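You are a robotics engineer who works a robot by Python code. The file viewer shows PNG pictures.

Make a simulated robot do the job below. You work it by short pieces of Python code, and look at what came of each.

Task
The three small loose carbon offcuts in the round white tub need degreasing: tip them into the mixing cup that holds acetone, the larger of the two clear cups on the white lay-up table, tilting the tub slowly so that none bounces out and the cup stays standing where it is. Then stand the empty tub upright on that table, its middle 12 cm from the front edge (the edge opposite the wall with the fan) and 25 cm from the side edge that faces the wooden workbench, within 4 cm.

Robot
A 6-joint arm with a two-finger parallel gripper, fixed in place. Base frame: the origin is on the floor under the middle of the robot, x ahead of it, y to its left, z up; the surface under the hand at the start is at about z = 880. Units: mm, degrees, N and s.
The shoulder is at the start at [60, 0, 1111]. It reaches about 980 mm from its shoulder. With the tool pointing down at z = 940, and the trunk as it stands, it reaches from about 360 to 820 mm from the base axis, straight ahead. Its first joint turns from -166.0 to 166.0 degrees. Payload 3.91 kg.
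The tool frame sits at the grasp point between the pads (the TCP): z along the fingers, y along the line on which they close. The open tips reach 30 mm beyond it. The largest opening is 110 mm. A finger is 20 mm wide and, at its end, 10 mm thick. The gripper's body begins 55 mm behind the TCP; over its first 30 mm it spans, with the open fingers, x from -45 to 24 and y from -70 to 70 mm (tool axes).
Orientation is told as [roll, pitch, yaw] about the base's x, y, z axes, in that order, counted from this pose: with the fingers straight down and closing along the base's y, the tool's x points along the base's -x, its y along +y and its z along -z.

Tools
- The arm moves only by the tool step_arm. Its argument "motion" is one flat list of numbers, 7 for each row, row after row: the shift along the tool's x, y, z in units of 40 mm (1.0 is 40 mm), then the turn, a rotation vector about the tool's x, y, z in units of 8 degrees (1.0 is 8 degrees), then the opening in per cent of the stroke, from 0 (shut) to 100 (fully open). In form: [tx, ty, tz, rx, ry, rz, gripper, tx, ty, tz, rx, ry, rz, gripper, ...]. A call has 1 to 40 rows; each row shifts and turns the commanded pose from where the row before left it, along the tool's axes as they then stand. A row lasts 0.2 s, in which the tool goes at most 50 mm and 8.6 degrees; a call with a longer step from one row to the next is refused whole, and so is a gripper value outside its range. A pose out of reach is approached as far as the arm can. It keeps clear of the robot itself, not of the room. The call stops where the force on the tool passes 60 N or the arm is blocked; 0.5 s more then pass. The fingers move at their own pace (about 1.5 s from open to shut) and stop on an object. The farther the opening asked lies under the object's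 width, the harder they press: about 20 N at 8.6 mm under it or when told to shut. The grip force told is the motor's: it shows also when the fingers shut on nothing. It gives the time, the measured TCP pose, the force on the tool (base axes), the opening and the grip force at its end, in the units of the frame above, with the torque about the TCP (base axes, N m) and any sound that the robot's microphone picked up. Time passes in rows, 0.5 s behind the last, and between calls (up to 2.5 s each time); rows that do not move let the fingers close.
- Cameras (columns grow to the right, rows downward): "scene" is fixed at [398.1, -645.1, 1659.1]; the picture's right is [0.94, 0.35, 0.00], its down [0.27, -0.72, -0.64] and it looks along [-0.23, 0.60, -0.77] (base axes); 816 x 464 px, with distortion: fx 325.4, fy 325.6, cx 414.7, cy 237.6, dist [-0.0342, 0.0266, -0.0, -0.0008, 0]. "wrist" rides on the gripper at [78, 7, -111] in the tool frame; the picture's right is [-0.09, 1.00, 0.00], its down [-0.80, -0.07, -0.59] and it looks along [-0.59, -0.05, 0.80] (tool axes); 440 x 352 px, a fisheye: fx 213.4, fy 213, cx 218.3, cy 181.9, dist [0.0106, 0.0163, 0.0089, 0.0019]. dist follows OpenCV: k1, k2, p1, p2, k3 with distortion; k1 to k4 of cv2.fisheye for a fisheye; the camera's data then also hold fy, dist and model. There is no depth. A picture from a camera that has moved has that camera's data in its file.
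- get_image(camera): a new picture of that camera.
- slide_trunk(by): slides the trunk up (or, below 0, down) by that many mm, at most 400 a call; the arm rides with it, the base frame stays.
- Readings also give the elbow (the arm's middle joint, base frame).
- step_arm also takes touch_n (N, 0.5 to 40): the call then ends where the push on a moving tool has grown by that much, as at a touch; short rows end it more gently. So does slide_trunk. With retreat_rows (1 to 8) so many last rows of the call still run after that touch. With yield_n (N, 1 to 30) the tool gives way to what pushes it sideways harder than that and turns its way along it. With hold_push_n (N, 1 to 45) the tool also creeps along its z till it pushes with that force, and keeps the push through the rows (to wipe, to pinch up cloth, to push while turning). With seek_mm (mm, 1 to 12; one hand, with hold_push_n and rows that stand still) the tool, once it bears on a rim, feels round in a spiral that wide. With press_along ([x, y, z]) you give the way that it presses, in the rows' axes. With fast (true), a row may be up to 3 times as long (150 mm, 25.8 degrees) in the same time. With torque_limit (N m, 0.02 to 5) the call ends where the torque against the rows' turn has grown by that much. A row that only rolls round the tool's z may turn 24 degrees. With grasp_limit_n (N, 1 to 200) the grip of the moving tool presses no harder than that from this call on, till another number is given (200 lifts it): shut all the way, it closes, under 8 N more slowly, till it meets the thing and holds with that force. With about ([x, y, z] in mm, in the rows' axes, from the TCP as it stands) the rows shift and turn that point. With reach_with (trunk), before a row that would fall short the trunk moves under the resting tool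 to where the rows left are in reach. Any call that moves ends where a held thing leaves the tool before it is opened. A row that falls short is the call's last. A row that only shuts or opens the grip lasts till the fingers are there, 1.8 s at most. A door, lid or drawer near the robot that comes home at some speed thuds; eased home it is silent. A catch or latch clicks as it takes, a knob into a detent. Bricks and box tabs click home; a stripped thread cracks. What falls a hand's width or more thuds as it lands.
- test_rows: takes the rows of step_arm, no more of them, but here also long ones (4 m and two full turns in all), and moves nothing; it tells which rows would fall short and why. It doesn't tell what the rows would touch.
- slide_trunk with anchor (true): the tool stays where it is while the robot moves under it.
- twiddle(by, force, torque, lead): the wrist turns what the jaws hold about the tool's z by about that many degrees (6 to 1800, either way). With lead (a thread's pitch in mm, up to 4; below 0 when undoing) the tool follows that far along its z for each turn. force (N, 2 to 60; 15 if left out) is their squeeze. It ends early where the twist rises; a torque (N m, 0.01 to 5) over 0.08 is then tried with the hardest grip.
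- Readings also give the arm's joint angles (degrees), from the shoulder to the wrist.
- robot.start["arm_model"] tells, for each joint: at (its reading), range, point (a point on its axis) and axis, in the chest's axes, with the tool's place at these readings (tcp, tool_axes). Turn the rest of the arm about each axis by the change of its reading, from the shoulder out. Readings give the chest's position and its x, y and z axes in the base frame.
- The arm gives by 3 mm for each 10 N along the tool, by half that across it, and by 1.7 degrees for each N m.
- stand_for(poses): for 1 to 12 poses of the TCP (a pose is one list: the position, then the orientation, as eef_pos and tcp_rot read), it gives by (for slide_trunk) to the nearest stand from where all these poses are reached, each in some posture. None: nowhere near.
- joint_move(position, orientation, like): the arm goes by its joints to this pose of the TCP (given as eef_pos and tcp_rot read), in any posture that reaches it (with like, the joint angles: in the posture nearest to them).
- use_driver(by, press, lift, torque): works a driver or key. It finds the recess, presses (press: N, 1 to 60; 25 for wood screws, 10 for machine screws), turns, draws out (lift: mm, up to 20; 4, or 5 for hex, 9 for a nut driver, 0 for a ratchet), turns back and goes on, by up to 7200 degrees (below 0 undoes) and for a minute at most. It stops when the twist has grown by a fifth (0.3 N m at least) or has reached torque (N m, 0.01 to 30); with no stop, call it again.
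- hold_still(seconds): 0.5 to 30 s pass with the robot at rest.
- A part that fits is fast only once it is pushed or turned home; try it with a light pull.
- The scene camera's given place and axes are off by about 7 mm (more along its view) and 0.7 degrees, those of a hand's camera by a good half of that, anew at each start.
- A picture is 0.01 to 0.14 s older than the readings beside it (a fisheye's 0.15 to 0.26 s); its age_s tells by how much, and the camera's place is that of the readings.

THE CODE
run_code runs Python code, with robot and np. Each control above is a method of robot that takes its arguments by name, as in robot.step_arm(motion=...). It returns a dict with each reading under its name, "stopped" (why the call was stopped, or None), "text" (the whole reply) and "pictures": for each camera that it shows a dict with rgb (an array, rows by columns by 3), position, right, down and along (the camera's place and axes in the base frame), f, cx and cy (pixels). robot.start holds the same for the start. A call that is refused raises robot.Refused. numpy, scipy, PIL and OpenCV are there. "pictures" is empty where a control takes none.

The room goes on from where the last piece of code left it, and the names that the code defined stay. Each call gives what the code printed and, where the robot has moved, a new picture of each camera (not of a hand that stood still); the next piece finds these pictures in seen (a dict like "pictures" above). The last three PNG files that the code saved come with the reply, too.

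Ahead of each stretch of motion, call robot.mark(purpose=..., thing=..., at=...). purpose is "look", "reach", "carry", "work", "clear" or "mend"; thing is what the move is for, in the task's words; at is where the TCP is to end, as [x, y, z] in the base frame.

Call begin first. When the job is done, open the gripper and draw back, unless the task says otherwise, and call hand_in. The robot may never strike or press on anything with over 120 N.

Request:
begin()

```text
The code runs in /workdir/runs/start0.
time: 0.0
eef_pos: [547.5, 137.6, 1276.8]
tcp_rot: [0.0, 0.0, 0.0]
ft_force: [0.0, -1.1, 0.6]
ft_torque: [0.0, -0.01, 0.02]
gripper_width: 109.9
grasp_force: 0.1
joint angles: [-15.8, 14.0, 0.0, 82.9, 0.0, 83.0, 15.8]
elbow: [189.7, 37.2, 1492.7]
trunk travel left (down, up): [-536.0, 74.0]
chest position: [0.2, 0.3, 1110.5]
chest axes: [[1.0, -0.0002, -0.0001], [0.0002, 1.0, 0.0], [0.0001, 0.0, 1.0]]
at 0 s; pictures: scene, wrist
```

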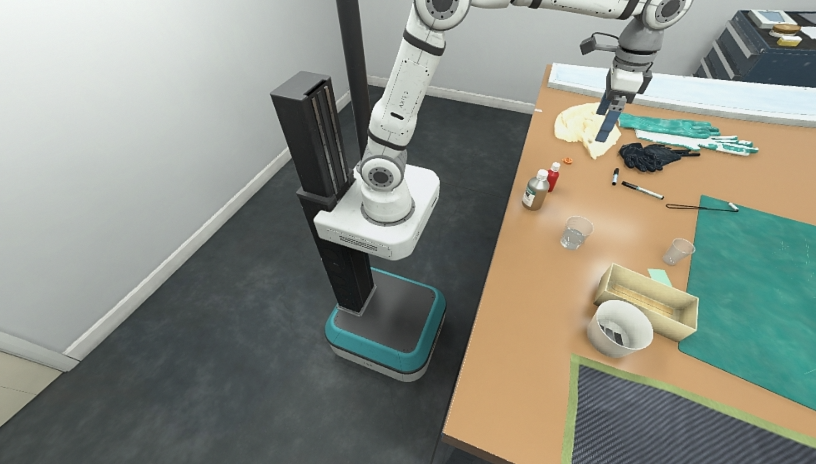

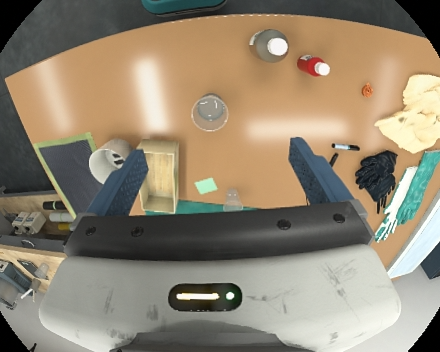

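```python
from PIL import Image
import cv2, json
S=robot.start
print({k:(v if k not in('pictures',) else None) for k,v in S.items()})
for k,p in S['pictures'].items():
    print(k,{a:b for a,b in p.items() if a!='rgb'})
def crop(p,box,s,name):
    im=Image.fromarray(np.asarray(p['rgb']).astype(np.uint8)).crop(box)
    im=im.resize((im.width*s,im.height*s),Image.BICUBIC); im.save(name)
sc=S['pictures']['scene']; wr=S['pictures']['wrist']
crop(sc,(420,40,816,464),3,'a.png')
crop(sc,(540,200,720,380),6,'b.png')
crop(wr,(0,0,440,352),3,'c.png')
```

```text
{'stopped': None, 'text': 'time: 0.0\neef_pos: [547.5, 137.6, 1276.8]\ntcp_rot: [0.0, 0.0, 0.0]\nft_force: [0.0, -1.1, 0.6]\nft_torque: [0.0, -0.01, 0.02]\ngripper_width: 109.9\ngrasp_force: 0.1\njoint angles: [-15.8, 14.0, 0.0, 82.9, 0.0, 83.0, 15.8]\nelbow: [189.7, 37.2, 1492.7]\ntrunk travel left (down, up): [-536.0, 74.0]\nchest position: [0.2, 0.3, 1110.5]\nchest axes: [[1.0, -0.0002, -0.0001], [0.0002, 1.0, 0.0], [0.0001, 0.0, 1.0]]', 'time': 0.0, 'eef_pos': [547.5, 137.6, 1276.8], 'tcp_rot': [0.0, 0.0, 0.0], 'ft_force': [0.0, -1.1, 0.6], 'ft_torque': [0.0, -0.01, 0.02], 'gripper_width': 109.9, 'grasp_force': 0.1, 'joint angles': [-15.8, 14.0, 0.0, 82.9, 0.0, 83.0, 15.8], 'elbow': [189.7, 37.2, 1492.7], 'trunk travel left (down, up)': [-536.0, 74.0], 'chest position': [0.2, 0.3, 1110.5], 'chest axes': [[1.0, -0.0002, -0.0001], [0.0002, 1.0, 0.0], [0.0001, 0.0, 1.0]], 'pictures': None, 'arm_model': {'at': [-15.78, 14.02, 0.0, 82.94, 0.0, 83.04, 15.8], 'range': [[-164.0, 164.0], [-84.0, 118.0], [0.0, 0.0], [2.0, 147.0], [-164.0, 164.0], [-115.0, 115.0], [-172.0, 172.0]], 'point': [[59.9, 0.0, -159.8], [59.9, 0.0, 0.2], [87.8, 7.9, 116.6], [188.4, 36.3, 379.1], [305.9, 69.5, 402.3], [546.2, 137.4, 371.8], [546.2, 137.4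, 301.8]], 'axis': [[0.0001, 0.0, -1.0], [-0.272, 0.9623, 0.0], [0.0, 0.0, 0.0], [-0.272, 0.9623, 0.0], [0.9552, 0.27, -0.121], [-0.272, 0.9623, -0.0001], [0.0002, 0.0, -1.0]], 'slides': [False, False, False, False, False, False, False], 'tcp': [546.2, 137.4, 166.8], 'tool_axes': [[-1.0, 0.0002, -0.0002], [0.0002, 1.0, 0.0], [0.0002, 0.0, -1.0]]}}
scene {'position': array([ 398.1, -645.1, 1659.1]), 'right': array([0.9357, 0.3529, 0.    ]), 'down': array([ 0.2704, -0.7169, -0.6426]), 'along': array([-0.2268,  0.6013, -0.7662]), 'f': 325.4, 'cx': 414.7, 'cy': 237.6, 'fy': 325.6, 'dist': array([-0.0342,  0.0266, -0.    , -0.0008,  0.    ]), 'model': 'radial', 'age_s': 0.096}
wrist {'position': array([ 467.4,  143.3, 1388.8]), 'right': array([8.890e-02, 9.961e-01, 2.000e-04]), 'down': array([ 0.8008, -0.0716,  0.5947]), 'along': array([ 0.5924, -0.0526, -0.8039]), 'f': 213.4, 'cx': 218.3, 'cy': 181.9, 'fy': 213.0, 'dist': array([0.0106, 0.0163, 0.0089, 0.0019]), 'model': 'fisheye', 'age_s': 0.247}
at 0 s; pictures: a.png, b.png, c.png
```

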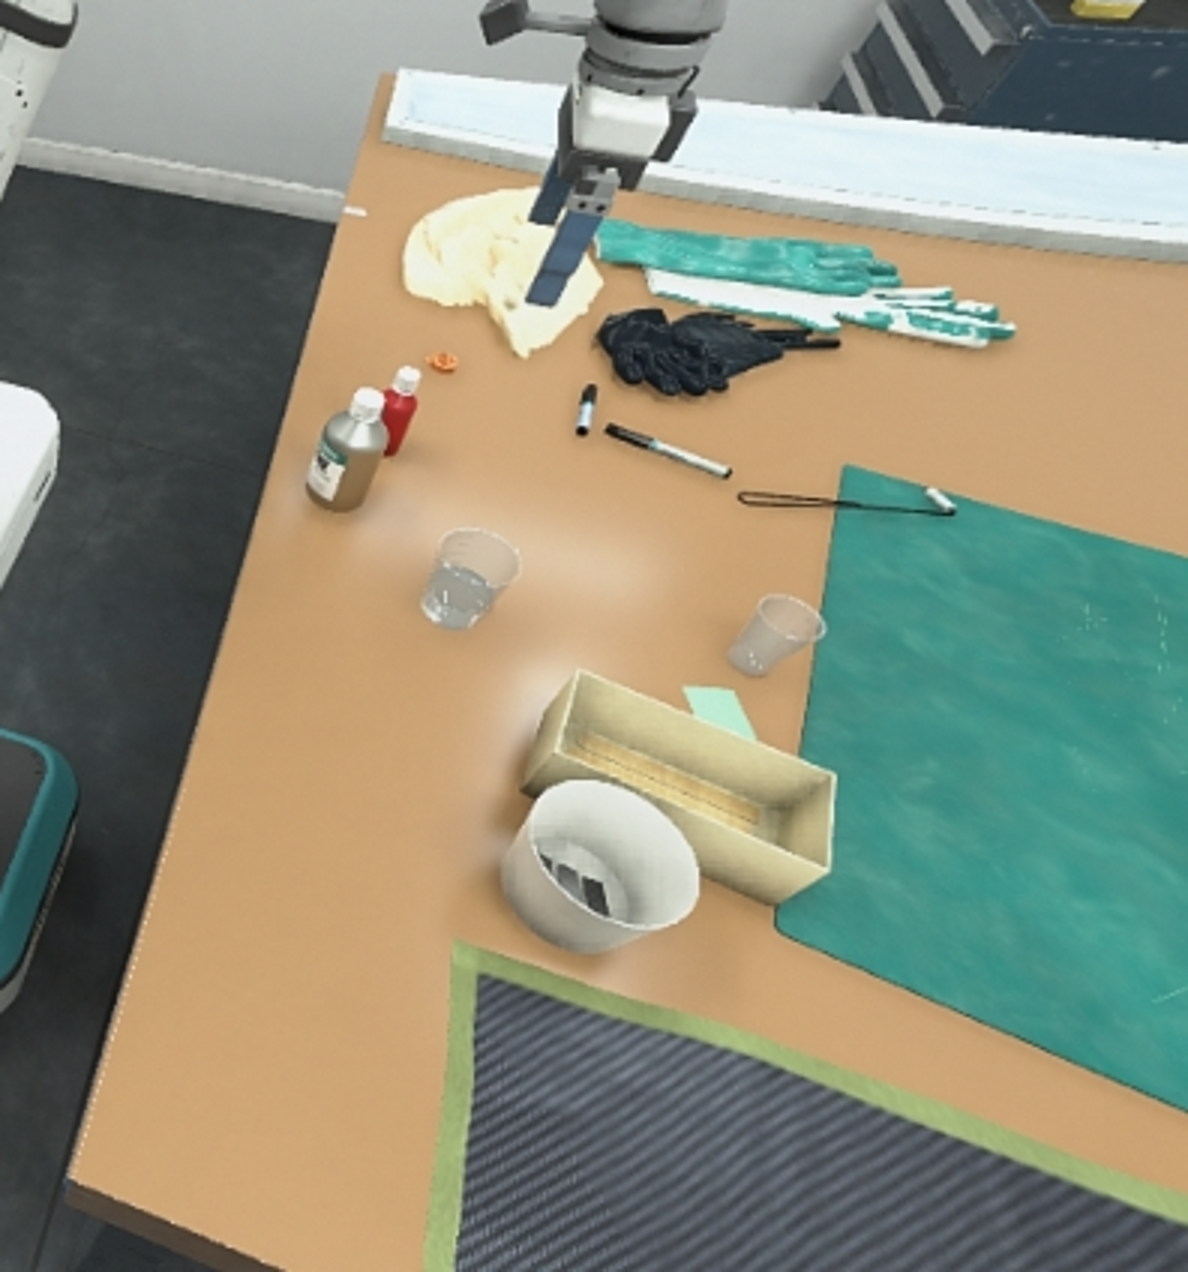

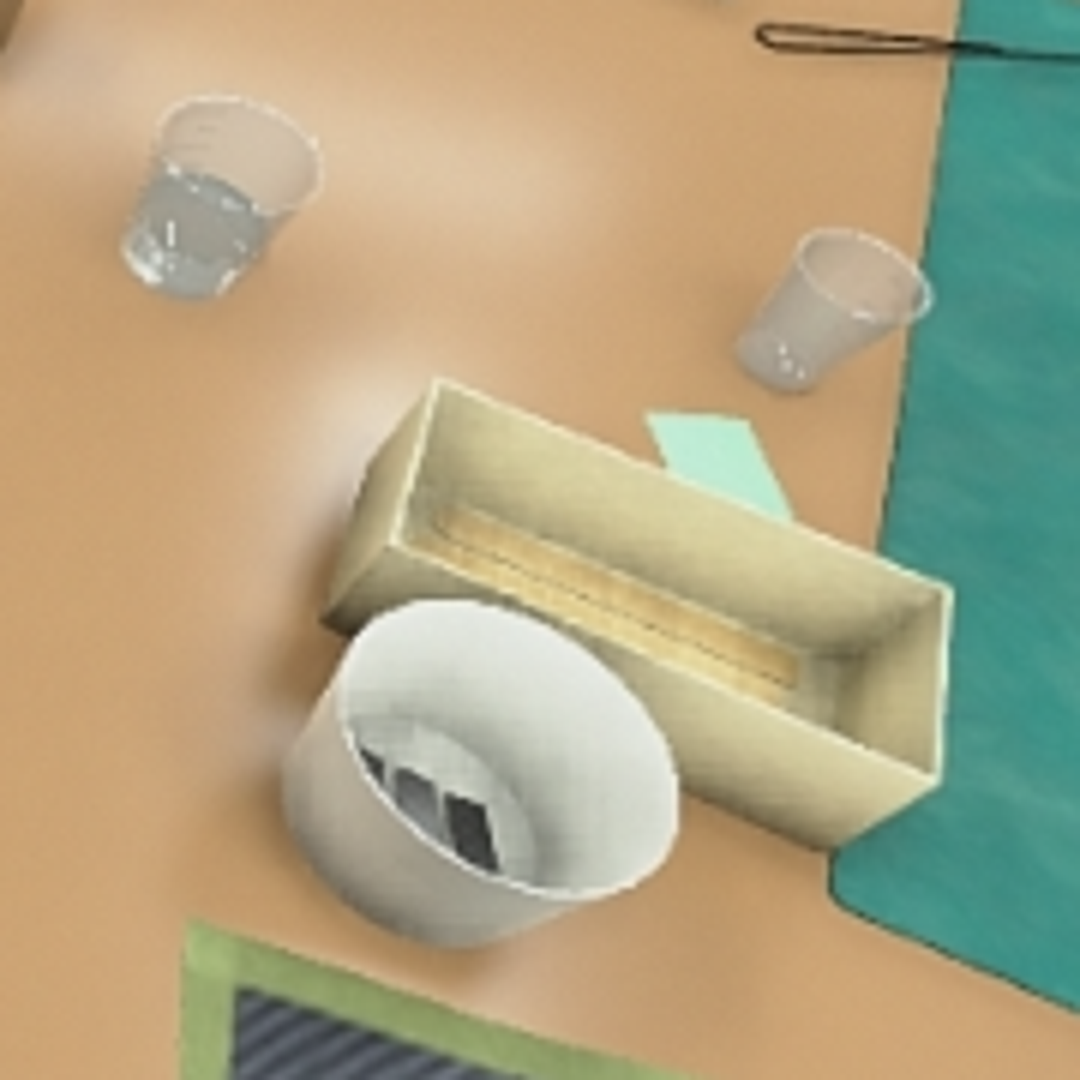

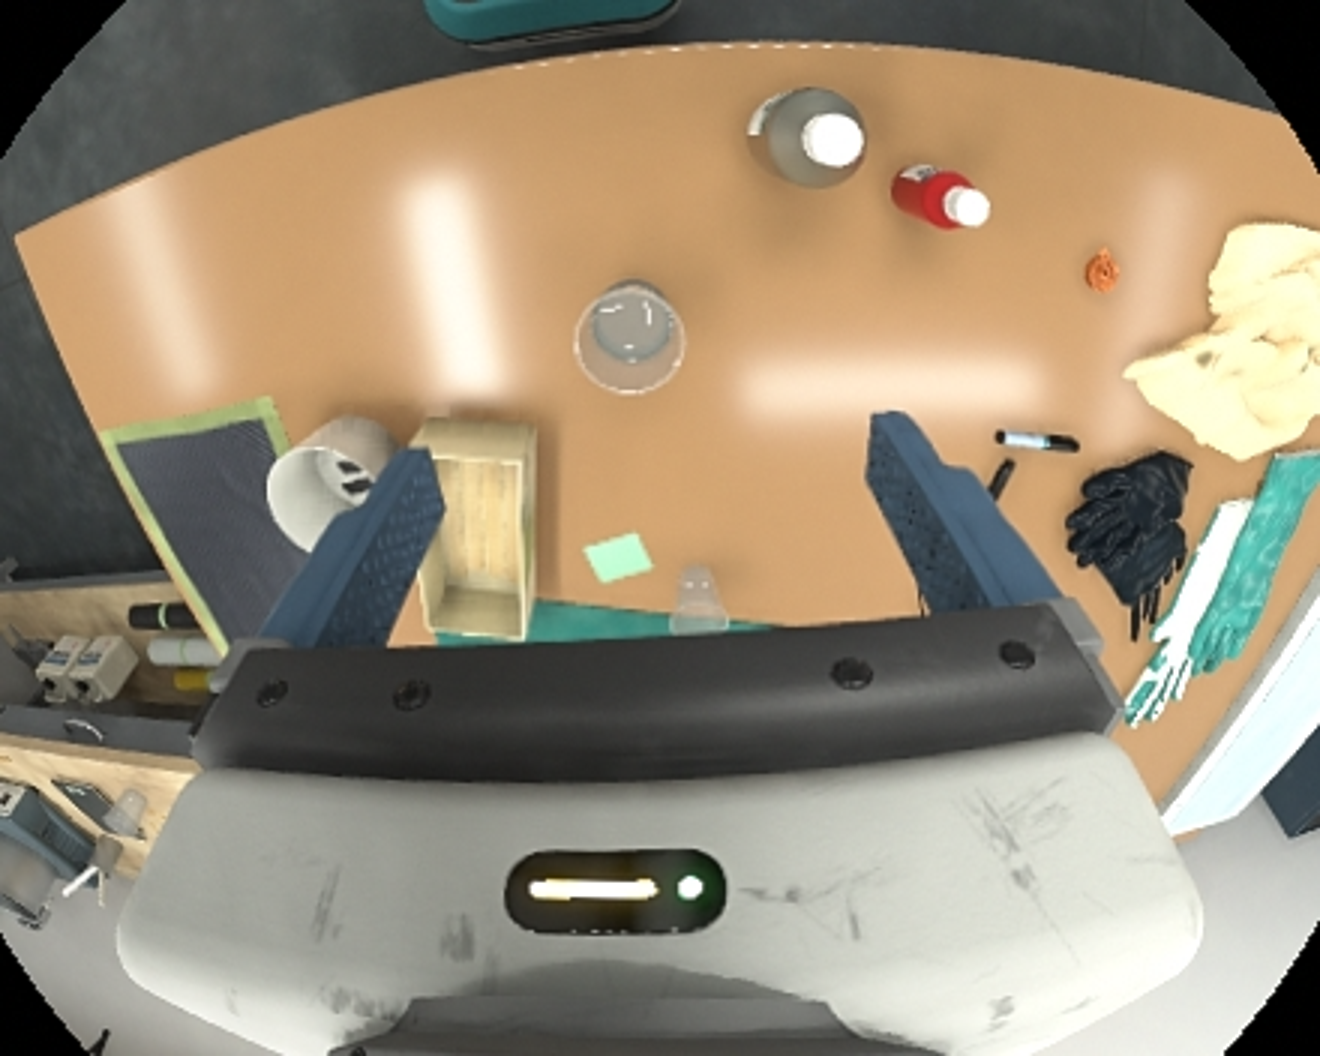

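```python
def K_(p): return np.array([[p['f'],0,p['cx']],[0,p.get('fy',p['f']),p['cy']],[0,0,1.]])
def R_(p): return np.array([p['right'],p['down'],p['along']],float)
def ray(p,u,v):
    pt=np.array([[[u,v]]],float)
    if p.get('model')=='fisheye':
        x=(u-p['cx'])/p['f'];y=(v-p['cy'])/p['fy'];td=np.hypot(x,y);k=p['dist'];t=td
        for _ in range(30):
            t=t-(t*(1+k[0]*t**2+k[1]*t**4+k[2]*t**6+k[3]*t**8)-td)/(1+3*k[0]*t**2+5*k[1]*t**4+7*k[2]*t**6+9*k[3]*t**8)
        d=np.array([x/td*np.sin(t),y/td*np.sin(t),np.cos(t)])
    else:
        n=cv2.undistortPointsIter(pt,K_(p),np.array(p['dist'],float),None,None,(3,100,1e-9))[0,0]
        d=np.array([n[0],n[1],1.])
    d=R_(p).T@d
    return d/np.linalg.norm(d)
def onz(p,u,v,z):
    d=ray(p,u,v);o=np.array(p['position'],float)
    return o+d*(z-o[2])/d[2]
def proj(p,P):
    P=np.atleast_2d(np.array(P,float));c=(P-np.array(p['position']))@R_(p).T
    if p.get('model')=='fisheye':
        r=np.hypot(c[:,0],c[:,1]);t=np.arctan2(r,c[:,2]);k=p['dist']
        td=t*(1+k[0]*t**2+k[1]*t**4+k[2]*t**6+k[3]*t**8)
        return np.c_[p['cx']+p['f']*td*c[:,0]/r,p['cy']+p['fy']*td*c[:,1]/r]
    uv,_=cv2.projectPoints(c,np.zeros(3),np.zeros(3),K_(p),np.array(p['dist'],float))
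    return uv[:,0]
def tri(*obs):
    A=np.zeros((3,3));b=np.zeros(3)
    for p,u,v in obs:
        d=ray(p,u,v);M=np.eye(3)-np.outer(d,d);A+=M;b+=M@np.array(p['position'])
    X=np.linalg.solve(A,b)
    return X.round(1),[round(float(np.linalg.norm(np.cross(X-np.array(p['position']),ray(p,u,v)))),1) for p,u,v in obs]
np.set_printoptions(suppress=True,precision=1)
A=lambda u,v:(420+(u+.5)/3-.5,40+(v+.5)/3-.5)
B=lambda u,v:(540+(u+.5)/6-.5,200+(v+.5)/6-.5)
C=lambda u,v:((u+.5)/3-.5,(v+.5)/3-.5)
print('corner',tri((sc,*A(68,1178)),(wr,*C(15,237))))
print('tape corner',tri((sc,*A(455,940)),(wr,*C(273,397))))
print('orange',tri((sc,*A(444,361)),(wr,*C(1102,272))))
print('note corner',tri((sc,*B(646,413)),(wr,*C(637,533))))
print('note corner2',tri((sc,*B(748,419)),(wr,*C(653,567))))
print('box rim',tri((sc,*B(439,380)),(wr,*C(524,464))))
print('box rim',tri((sc,*B(951,588)),(wr,*C(526,638))))
print('bottle cap',tri((sc,*A(368,398)),(wr,*C(835,139))))
print('cup rim',tri((sc,*B(240,155)),(wr,*C(630,342))))
for uv in [(68,1178),(170,825),(260,515),(380,75),(280,1270)]:
    print(uv,onz(sc,*A(*uv),880))
for uv in [(15,237),(300,112),(760,42),(1275,113),(100,432),(165,565)]:
    print(uv,onz(wr,*C(*uv),880))
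crop(sc,(575,285,665,370),12,'a.png')
crop(wr,(80,125,190,225),10,'b.png')
crop(sc,(550,205,605,260),16,'c.png')
```

```text
corner (array([ 402.9, -508.8,  872.7]), [6.7, 6.7])
tape corner (array([ 643.9, -241. ,  876.8]), [9.0, 9.0])
orange (array([577.4, 519.8, 900.6]), [8.9, 8.9])
note corner (array([837.3,  93.3, 877.3]), [9.3, 9.3])
note corner2 (array([882.3, 105.3, 877.7]), [10.2, 10.2])
box rim (array([711.8,  16.1, 946.2]), [8.5, 8.5])
box rim (array([908.7, -24.5, 944.9]), [10.1, 10.1])
bottle cap (array([ 479.2,  239. , 1024. ]), [6.9, 6.9])
cup rim (array([615.3, 112.9, 960.8]), [9.3, 9.3])
(68, 1178) [ 409.5 -510.8  880. ]
(170, 825) [ 411.1 -222.7  880. ]
(260, 515) [415.3 182.9 880. ]
(380, 75) [ 418.4 1446.2  880. ]
(280, 1270) [ 557.6 -512.3  880. ]
(15, 237) [ 397.2 -499.   880. ]
(300, 112) [ 393.7 -130.6  880. ]
(760, 42) [399.2 224.6 880. ]
(1275, 113) [400.6 717.6 880. ]
(100, 432) [ 627.8 -494.9  880. ]
(165, 565) [ 816.1 -503.8  880. ]
at 0 s; pictures: a.png, b.png, c.png
```

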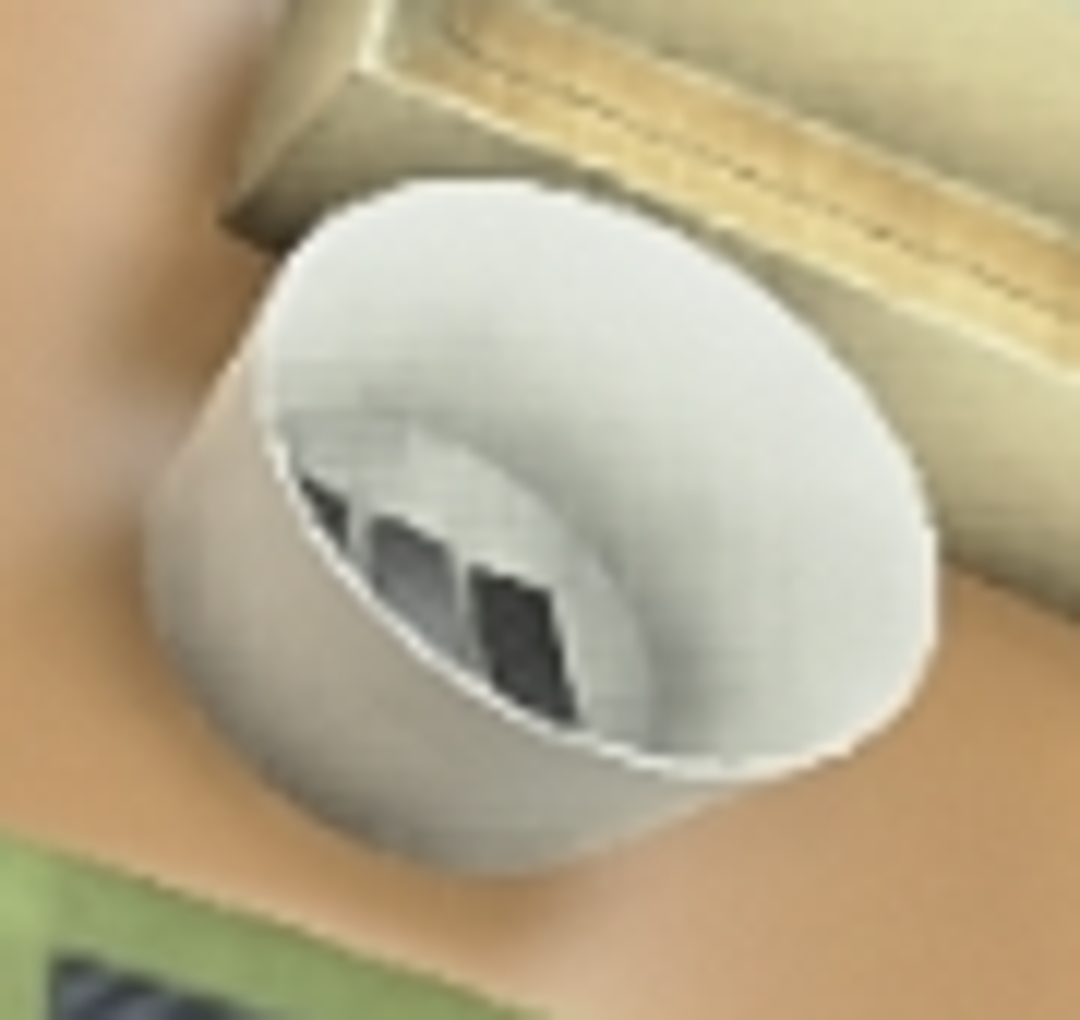

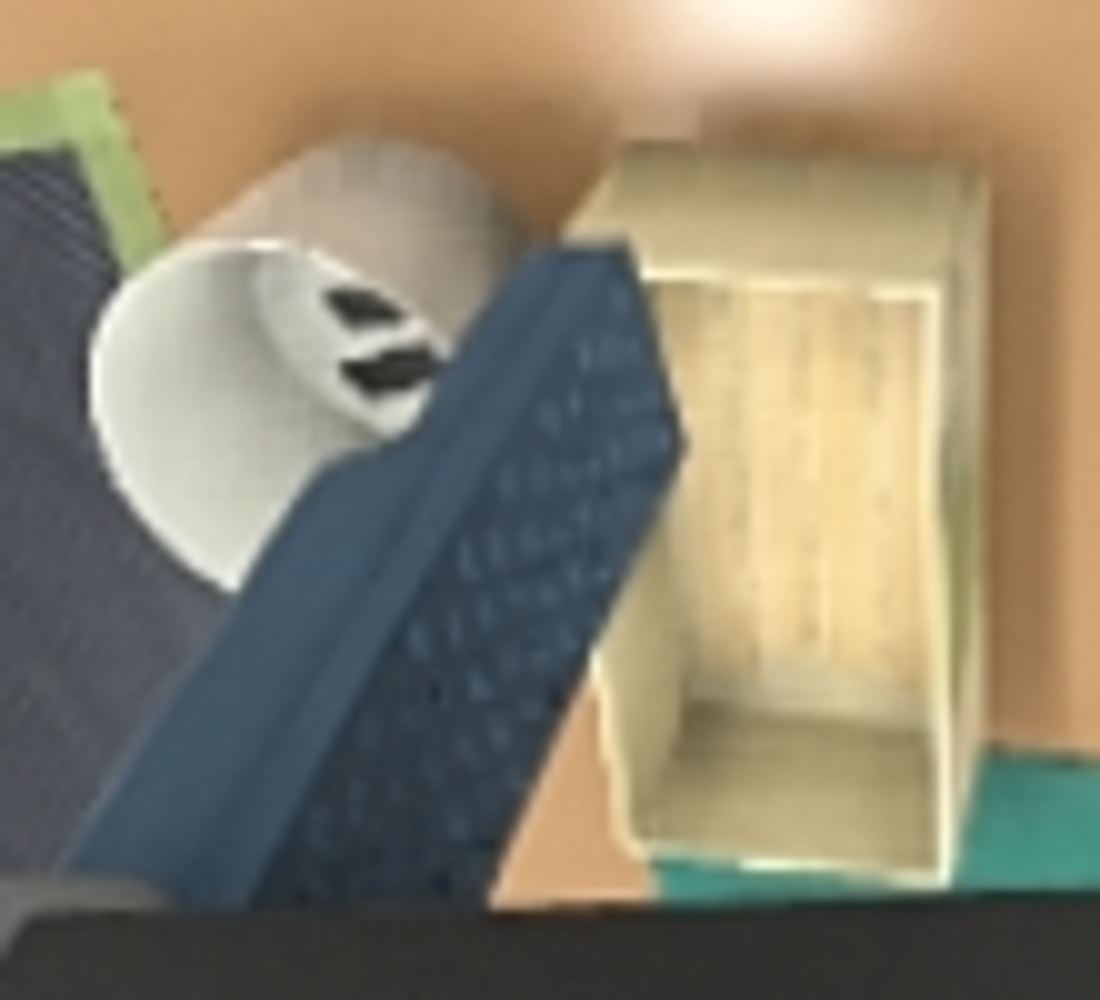

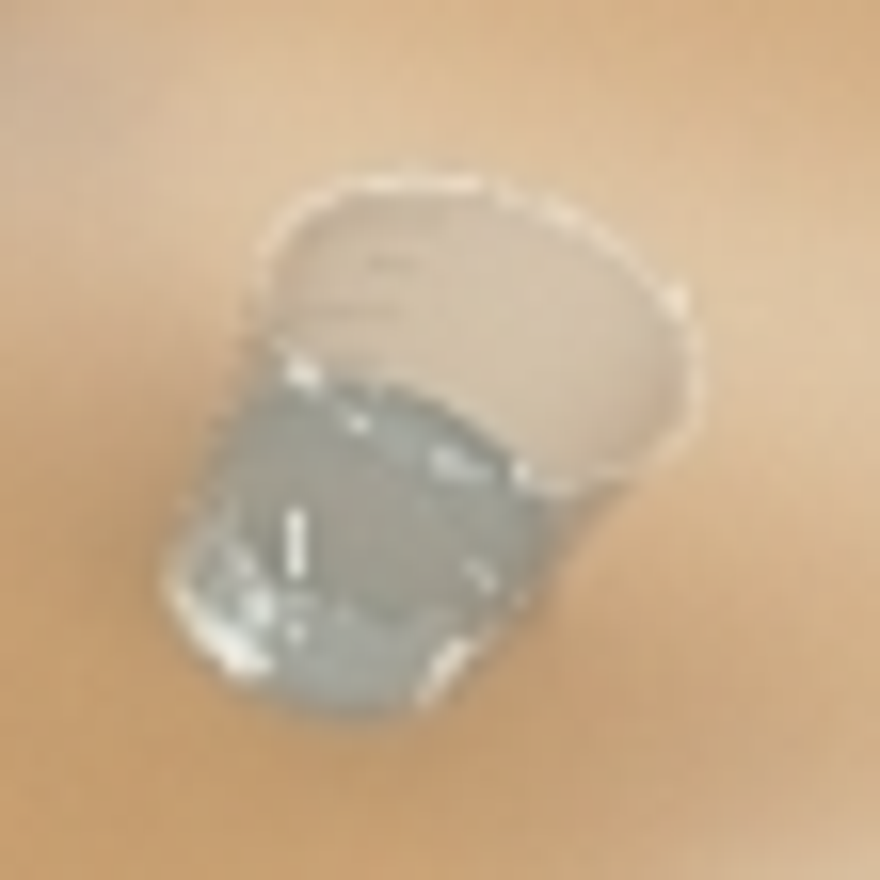

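```python
from scipy.optimize import least_squares
from scipy.spatial.transform import Rotation as Rot
def avg(cam,n=6):
    ps=[robot.get_image(camera=cam)['pictures'][cam] for _ in range(n)]
    p=dict(ps[-1]);p['rgb']=np.mean([np.asarray(q['rgb'],float) for q in ps],0)
    return p
sc0=avg('scene');wr0=avg('wrist')
def Z(box,s): return lambda pts:[(box[0]+(u+.5)/s-.5,box[1]+(v+.5)/s-.5) for u,v in pts]
def circ(P):
    P=np.array(P)[:,:2];A_=np.c_[2*P,np.ones(len(P))];x=np.linalg.lstsq(A_,(P**2).sum(1),rcond=None)[0]
    r=np.sqrt(x[2]+x[0]**2+x[1]**2);return np.r_[x[:2],r,np.std(np.linalg.norm(P-x[:2],axis=1))]
tub_rim_s=Z((575,285),12)([(262,380),(300,255),(380,195),(480,181),(600,200),(740,290),(860,410),(925,510),(936,600),(900,700),(820,760),(720,775),(600,745),(480,690),(380,610),(300,500)])
tub_base_s=Z((575,285),12)([(143,540),(160,630),(215,725),(300,805),(400,858),(490,876),(560,868)])
tub_rim_w=Z((80,125),10)([(88,380),(105,310),(160,260),(250,240),(330,262),(400,312),(105,460),(160,540),(225,588)])
tub_base_w=Z((80,125),10)([(320,145),(380,135),(440,152),(490,190),(528,240)])
cup_rim_s=Z((550,205),16)([(262,270),(310,205),(400,180),(500,195),(600,235),(675,300),(700,380),(675,450),(600,487),(520,475),(445,462),(358,422),(300,370)])
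cup_base_s=Z((550,205),16)([(160,575),(190,640),(250,695),(340,725),(420,710)])
for z in (950,960,970,980):
    print(z,'tub rim s',circ([onz(sc,*q,z) for q in tub_rim_s]),'w',circ([onz(wr,*q,z) for q in tub_rim_w]),'cup',circ([onz(sc,*q,z) for q in cup_rim_s]))
print('tub base',circ([onz(sc,*q,880) for q in tub_base_s]),circ([onz(wr,*q,880) for q in tub_base_w]),'cup',circ([onz(sc,*q,880) for q in cup_base_s]))
crop(sc0,(570,20,680,150),8,'a.png')
crop(wr0,(180,80,240,140),16,'b.png')
crop(wr0,(0,170,110,352),6,'c.png')
```

```text
950 tub rim s [ 741.3 -160.3   61.3    1. ] w [ 720.8 -175.3   60.8    0.4] cup [628.8 129.5  38.4   1. ]
960 tub rim s [ 736.5 -167.1   60.4    1. ] w [ 715.  -168.    59.4    0.4] cup [625.6 118.6  37.9   1. ]
970 tub rim s [ 731.7 -173.9   59.6    1. ] w [ 709.3 -160.8   58.     0.4] cup [622.3 107.7  37.3   1. ]
980 tub rim s [ 726.8 -180.8   58.7    1. ] w [ 703.5 -153.5   56.6    0.4] cup [619.1  96.7  36.8   1. ]
tub base [ 737.5 -165.4   52.5    0.2] [ 711.3 -166.2   46.3    0.3] cup [623.8 117.2  28.6   0.5]
at 0 s; pictures: a.png, b.png, c.png
```

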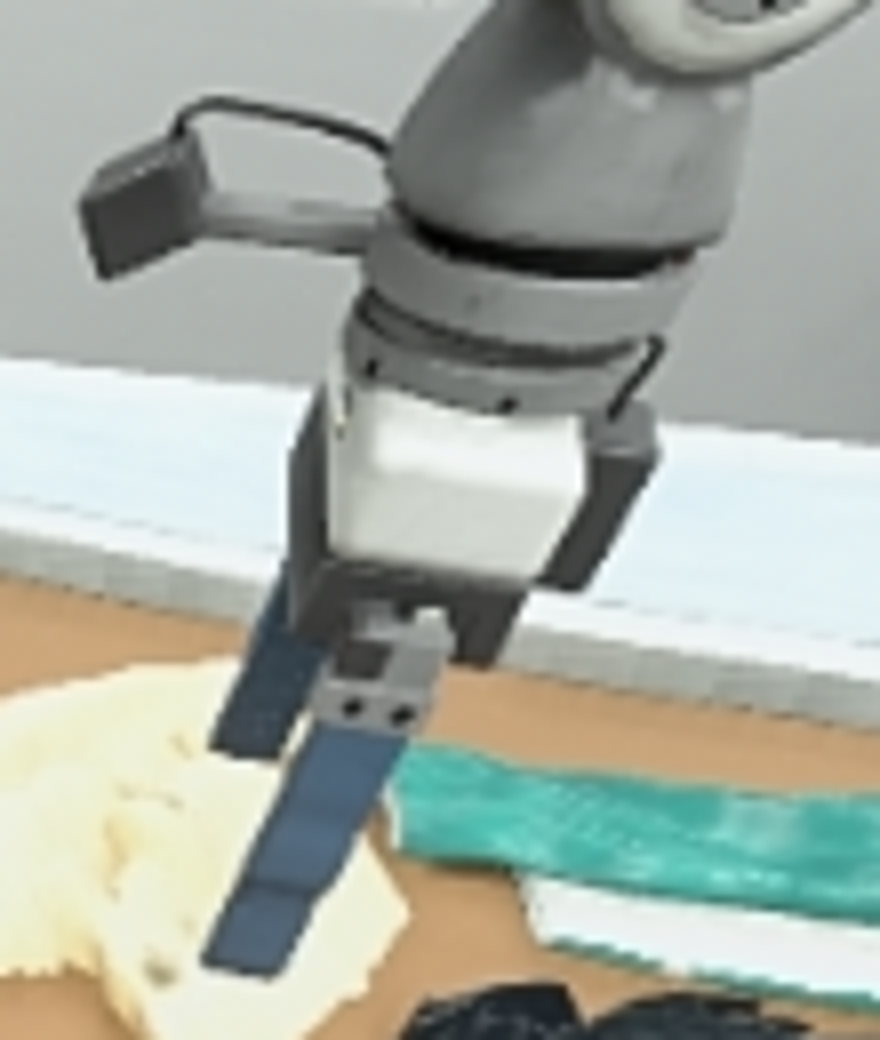

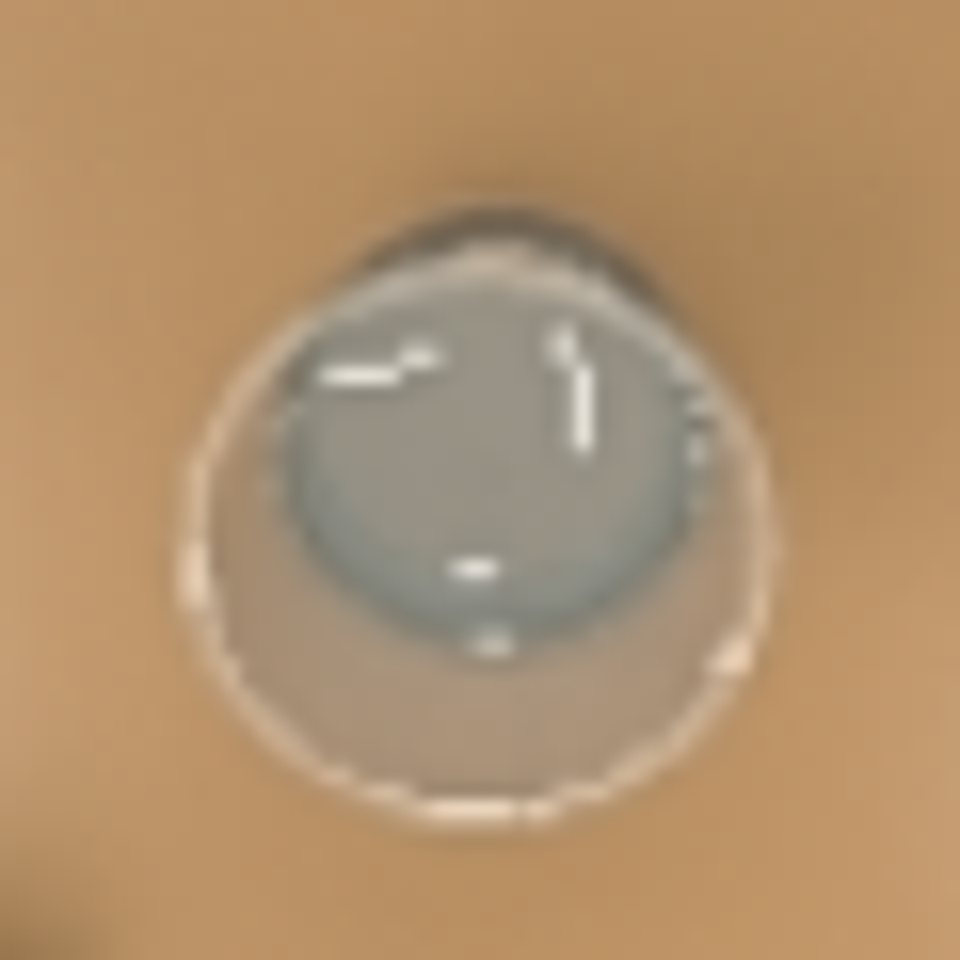

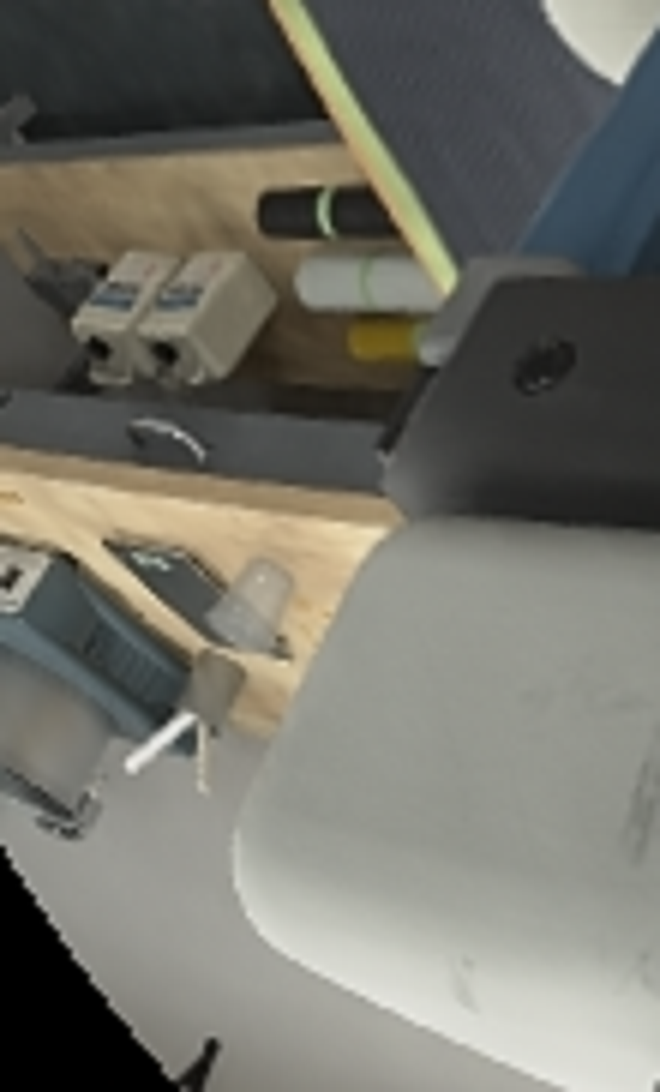

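```python
for q in Z((575,285),12)([(300,478),(348,497),(370,515),(450,545),(470,565),(550,590),(580,722),(492,690)]): print('s',onz(sc,*q,885))
for q in Z((80,125),10)([(322,290),(375,288),(405,320),(350,328),(338,365),(425,343),(440,372),(365,395)]): print('w',onz(wr,*q,885))
cup_rim_w=Z((180,80),16)([(195,560),(205,455),(260,365),(350,295),(490,262),(610,295),(700,375),(755,470),(768,560),(735,660),(660,755),(570,803),(470,810),(335,775),(230,675)])
print('cup w',circ([onz(wr0,*q,960) for q in cup_rim_w]))
# finger tips in scene
T0=np.array(S['eef_pos'])
print(proj(sc,[T0+[-10,-65,-30],T0+[10,-65,-30],T0+[-10,55,-30],T0+[10,55,-30]]))
print(np.array(Z((570,20),8)([(200,966),(275,979),(208,750),(278,761)])))
print(proj(wr,[T0+[-10,-55,-30],T0+[10,-55,-30],T0+[-10,55,-30],T0+[10,55,-30]]))
print(np.array(Z((80,125),10)([(627,240),(688,445)])),C(872,414),C(865,478))
AM=S['arm_model']
def fk(q,cz=1110.5):
    R=np.eye(3);t=np.zeros(3);pts=[]
    for i in range(7):
        a=np.array(AM['axis'][i]);p=np.array(AM['point'][i]);pts.append(R@p+t+[0.2,0.3,cz])
        if np.linalg.norm(a)<.5: continue
        Ri=Rot.from_rotvec(a/np.linalg.norm(a)*np.radians(q[i]-AM['at'][i])).as_matrix()
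        t=R@(p-Ri@p)+t;R=R@Ri
    return R@np.array(AM['tcp'])+t+[0.2,0.3,cz],R@np.array(AM['tool_axes']).T,pts
def ik(P,R,q0,cz=1110.5):
    idx=[0,1,3,4,5,6]
    def f(x):
        q=np.zeros(7);q[idx]=x;p,r,_=fk(q,cz)
        return np.r_[p-P,200*Rot.from_matrix(r@R.T).as_rotvec()]
    s=least_squares(f,np.array(q0,float)[idx]);q=np.zeros(7);q[idx]=s.x
    return q,np.linalg.norm(s.fun)
RD=np.diag([-1.,1,-1])
def R_of(rpy): return Rot.from_euler('xyz',rpy,degrees=True).as_matrix()@RD
def rpy_of(R): return Rot.from_matrix(R@RD.T).as_euler('xyz',degrees=True)
def Rz(a): return Rot.from_euler('z',a,degrees=True).as_matrix()
def Ry(a): return Rot.from_euler('y',a,degrees=True).as_matrix()
def Rx(a): return Rot.from_euler('x',a,degrees=True).as_matrix()
# tub frame: origin rim centre, x to the pouring lip, z up; grip on the -y wall
def grip_in_tub(a=45,taper=5.8,r=59.5,depth=2):
    Rt=Rx(taper)@Ry(-a)@Rz(180)@RD
    Pt=np.array([-6,-(r-2.0),0])+Rx(taper)@np.array([0,0,-depth])
    return Pt,Rt
Pt,Rt=grip_in_tub();print(Pt,Rt.round(2).tolist())
tubC=np.array([722,-167,958.]);cupC=np.array([610,115,960.])
for psi in (-10,0,10,20,30,45,90):
    P=tubC+Rz(psi)@Pt;R=Rz(psi)@Rt
    print(psi,P,rpy_of(R),*ik(P,R,[15,30,0,90,0,30,160]))
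for psi in (70,80,90,100,110):
    q=[0,30,0,90,40,60,100]
    for th in (0,45,90,110,130):
        Rb=Rz(psi)@Ry(th);lip=cupC+Rz(psi)@[-18,0,10];O=lip-Rb@[60,0,0]
        q,e=ik(O+Rb@Pt,Rb@Rt,q);print(psi,th,O+Rb@Pt,q,round(e,1))
```

```text
s [ 714.1 -141.6  885. ]
s [ 723.8 -142.6  885. ]
s [ 728.2 -145.3  885. ]
s [ 744.2 -146.5  885. ]
s [ 748.1 -149.8  885. ]
s [ 763.8 -149.8  885. ]
s [ 768.8 -178.1  885. ]
s [ 751.9 -177.2  885. ]
w [ 709.1 -188.4  885. ]
w [ 710.8 -170.7  885. ]
w [ 722.3 -164.6  885. ]
w [ 722.6 -183.7  885. ]
w [ 734.3 -192.5  885. ]
w [ 730.6 -160.8  885. ]
w [ 740.8 -159.3  885. ]
w [ 745.5 -187.2  885. ]
cup w [605.9 112.6  37.7   0.5]
[[587.3 142.2]
 [596.8 144.1]
 [588.6 115.8]
 [597.3 117.4]]
[[594.6 140.3]
 [603.9 141.9]
 [595.6 113.3]
 [604.3 114.7]]
[[148.4 151.1]
 [154.6 172.3]
 [291.5 139.8]
 [289.3 162.3]]
[[142.2 148.6]
 [148.3 169.1]] (290.3333333333333, 137.66666666666666) (288.0, 159.0)
[ -6.  -57.3  -2. ] [[0.71, -0.0, 0.71], [-0.07, -0.99, 0.07], [0.7, -0.1, -0.7]]
-10 [ 706.1 -222.4  956. ] [ -8.2  44.7 164.2] [ 22.9  42.6   0.  102.  -58.3 -15.5 232.2] 2.0376542907387945e-12
0 [ 716.  -224.3  956. ] [ -8.2  44.7 174.2] [25.1 44.5  0.  97.6 97.9 21.6 66.9] 2.0607924085131504e-13
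10 [ 726.  -224.5  956. ] [  -8.2   44.7 -175.8] [26.7 47.   0.  92.2 82.6 28.9 73.8] 7.903176000191725e-14
20 [ 736.  -222.9  956. ] [  -8.2   44.7 -165.8] [27.8 50.   0.  85.9 71.8 37.  76.9] 3.2196092844805725e-12
30 [ 745.5 -219.6  956. ] [  -8.2   44.7 -155.8] [28.3 53.3  0.  78.6 63.7 45.5 78. ] 1.1177687379966564e-10
45 [ 758.3 -211.8  956. ] [  -8.2   44.7 -140.8] [28.2 59.3  0.  65.8 54.5 58.9 77.8] 4.949505600808103e-13
90 [ 779.3 -173.   956. ] [ -8.2  44.7 -95.8] [ 23.6  85.1   0.   11.2  40.3 101.8  72.3] 18.871141153596945
70 0 [635.1  16.5 968. ] [13.1 42.3  0.  99.9 59.4 55.6 56.1] 0.0
70 45 [ 641.2   33.3 1015.3] [ -2.6  37.4   0.   88.3   2.   58.  115.6] 0.0
70 90 [ 657.    76.6 1036. ] [-17.4  53.8   0.   63.3 -31.2  96.2 139.3] 0.0
70 110 [ 664.8   97.9 1032.7] [-21.4  65.8   0.   49.  -43.8 114.4 138.2] 0.0
70 130 [ 671.7  116.9 1021.8] [-23.6  80.1   0.   31.6 -62.1 130.6 128.3] 0.0
80 0 [651.8  22.3 968. ] [12.  46.4  0.  91.  52.2 63.1 57. ] 0.0
80 45 [ 655.    40.  1015.3] [ -3.4  39.4   0.   84.8   1.3  59.8 106.9] 0.0
80 90 [ 663.    85.4 1036. ] [-19.3  52.    0.   67.  -35.4  90.7 134.3] 0.0
80 110 [ 666.9  107.7 1032.7] [-23.7  62.1   0.   56.7 -48.  106.7 136.2] 0.0
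80 130 [ 670.4  127.6 1021.8] [-26.2  73.6   0.   45.5 -62.7 121.3 132.6] 0.0
90 0 [667.3  31.  968. ] [10.4 50.8  0.  81.7 46.3 70.8 56.8] 0.0
90 45 [ 667.3   48.9 1015.3] [-4.4 41.1  0.  81.4  0.5 61.5 98.3] 0.0
90 90 [ 667.3   95.  1036. ] [-21.   49.8   0.   71.3 -39.3  84.7 129.9] 0.0
90 110 [ 667.3  117.7 1032.7] [-25.9  58.3   0.   64.5 -52.2  99.  135.1] 0.0
90 130 [ 667.3  137.9 1021.8] [-28.8  68.3   0.   57.  -65.2 112.9 135.7] 0.0
100 0 [681.   42.2 968. ] [ 8.5 55.4  0.  71.9 41.4 78.8 55.8] 0.0
100 45 [ 677.9   59.9 1015.3] [-5.6 42.7  0.  78.4 -0.2 62.9 89.8] 0.0
100 90 [ 669.9  105.3 1036. ] [-22.6  47.4   0.   76.2 -43.3  78.2 126.1] 0.0
100 110 [ 666.   127.6 1032.7] [-28.   54.5   0.   72.5 -56.8  91.2 134.6] 0.0
100 130 [ 662.5  147.5 1021.8] [-31.1  63.6   0.   67.5 -69.  105.1 138.8] 0.0
110 0 [692.6  55.7 968. ] [ 6.2 60.3  0.  61.7 37.1 87.  54.3] 0.0
110 45 [ 686.4   72.5 1015.3] [-6.8 44.1  0.  75.8 -0.9 64.1 81.4] 0.0
110 90 [ 670.7  115.8 1036. ] [-24.   44.7   0.   81.4 -47.3  71.4 122.8] 0.0
110 110 [ 662.9  137.1 1032.7] [-29.7  50.7   0.   80.4 -62.   83.6 134.9] 0.0
110 130 [ 656.   156.1 1021.8] [-33.1  59.2   0.   77.4 -73.8  97.9 142.2] 0.0
at 0 s; pictures: none, as the robot has not moved
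```

```python
from scipy.spatial.transform import Slerp
last=S
def cur(): return np.array(last['eef_pos'],float),R_of(last['tcp_rot'])
def rows_of(poses,grips,start=None):
    P,R=start or cur();out=[]
    if np.isscalar(grips): grips=[grips]*len(poses)
    for (p,r),g in zip(poses,grips):
        out.append(np.r_[R.T@(p-P)/40,np.degrees(Rot.from_matrix(R.T@r).as_rotvec())/8,g]);P,R=p,r
    out=np.array(out)
    print('rows',len(out),'max step',round(40*np.linalg.norm(out[:,:3],axis=1).max(),1),'mm',round(8*np.linalg.norm(out[:,3:6],axis=1).max(),2),'deg')
    return [float(x) for x in out.ravel()]
def prof(n,ramp=.2):
    t=np.linspace(0,1,1001);v=np.minimum(1,np.minimum(t,1-t)/ramp);v=v*v*(3-2*v);s=np.cumsum(v);s/=s[-1]
    return np.interp(np.arange(1,n+1)/n,t,s)
def show(poses,q=None,every=3):
    q=q or last['joint angles'];cz=last['chest position'][2]
    for i,(p,r) in enumerate(poses):
        q,e=ik(p,r,q,cz)
        if i%every==0 or i==len(poses)-1: print(i,p,q,round(e,1))
psi0=5
Pg=np.array([719,-167,958.])+Rz(psi0)@Pt;Rg=Rz(psi0)@Rt
Ppre=Pg+Rz(psi0)@Rx(5.8)@[0,0,72]
P0,R0=cur()
sl=Slerp([0,1],Rot.from_matrix([R0,Rg]))
poses=[]
for s in prof(28,.17):
    # yaw and lean together; the path curves in from above
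    R=Rz(180+(psi0-180)*s)@Rx(5.8*s)@Ry(-45*s*s)@Rz(180)@RD
    c=Ppre+[-20,20,150]
    poses.append(((1-s)**2*P0+2*s*(1-s)*c+s*s*Ppre,R))
show(poses)
m=rows_of(poses,100-64*prof(28))
print(robot.test_rows(motion=m)['text'])
```

```text
0 [ 548.   136.4 1276.4] [-15.6  14.2   0.   82.8  -0.   83.   15.9] 0.0
3 [ 568.3   89.6 1262.5] [-10.1  15.9   0.   82.6  -0.3  81.8  22.6] 0.0
6 [ 602.6   11.3 1235.2] [-1.1 21.2  0.  79.3  0.1 81.7 36. ] 0.0
9 [ 632.7  -56.4 1206.2] [ 6.6 28.   0.  73.3  2.6 83.2 50.6] 0.0
12 [ 658.4 -113.2 1175.4] [13.3 35.   0.  66.9  7.6 84.3 65.8] 0.0
15 [ 679.7 -159.  1143. ] [19.2 40.2  0.  63.6 15.2 81.7 81. ] 0.0
18 [ 696.7 -193.9 1108.8] [24.  42.1  0.  66.9 24.7 71.9 94.2] 0.0
21 [ 709.3 -217.7 1073. ] [ 27.1  40.9   0.   77.4  37.5  54.2 101.7] 0.0
24 [ 717.1 -230.1 1038. ] [27.3 39.2  0.  90.4 60.7 32.8 96. ] 0.0
27 [ 718.7 -231.9 1027.6] [26.7 39.1  0.  94.1 73.6 26.8 88.1] 0.0
rows 28 max step 30.7 mm 8.51 deg
every row is in reach
at 0 s; pictures: scene, wrist
```

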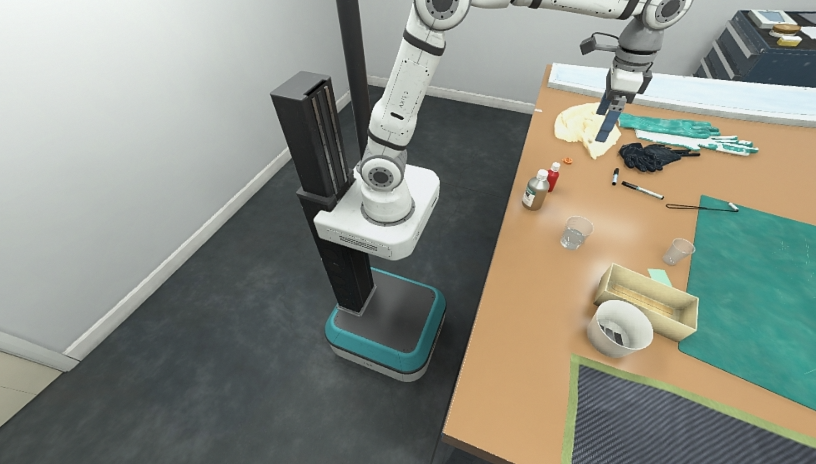

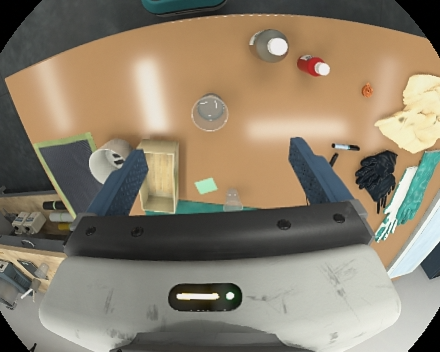

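```python
robot.mark(purpose="reach",thing="round white tub",at=[float(x) for x in Pg])
last=robot.step_arm(motion=m)
print(last['text']);print(Ppre,rpy_of(Rg))
sc1=avg('scene');wr1=avg('wrist');st1=cur()
crop(wr1,(0,0,440,352),3,'a.png');crop(sc1,(520,240,720,400),6,'b.png')
```

```text
time: 6.0
eef_pos: [717.8, -231.1, 1028.8]
tcp_rot: [-8.1, 44.6, 179.1]
ft_force: [-0.3, 0.7, -0.3]
ft_torque: [0.03, -0.02, 0.03]
gripper_width: 39.8
grasp_force: 0.1
joint angles: [26.7, 38.9, 0.0, 94.4, 73.8, 26.8, 87.8]
elbow: [311.4, -123.3, 1400.5]
joints allow a turn about the tool's z of: [80.0, -260.0]
trunk travel left (down, up): [-536.0, 74.0]
chest position: [0.3, 0.4, 1110.5]
chest axes: [[1.0, -0.0002, -0.0002], [0.0002, 1.0, -0.0001], [0.0002, 0.0001, 1.0]]
[ 718.7 -231.9 1027.6] [ -8.2  44.7 179.2]
at 6 s; pictures: scene, wrist, a.png, b.png
```

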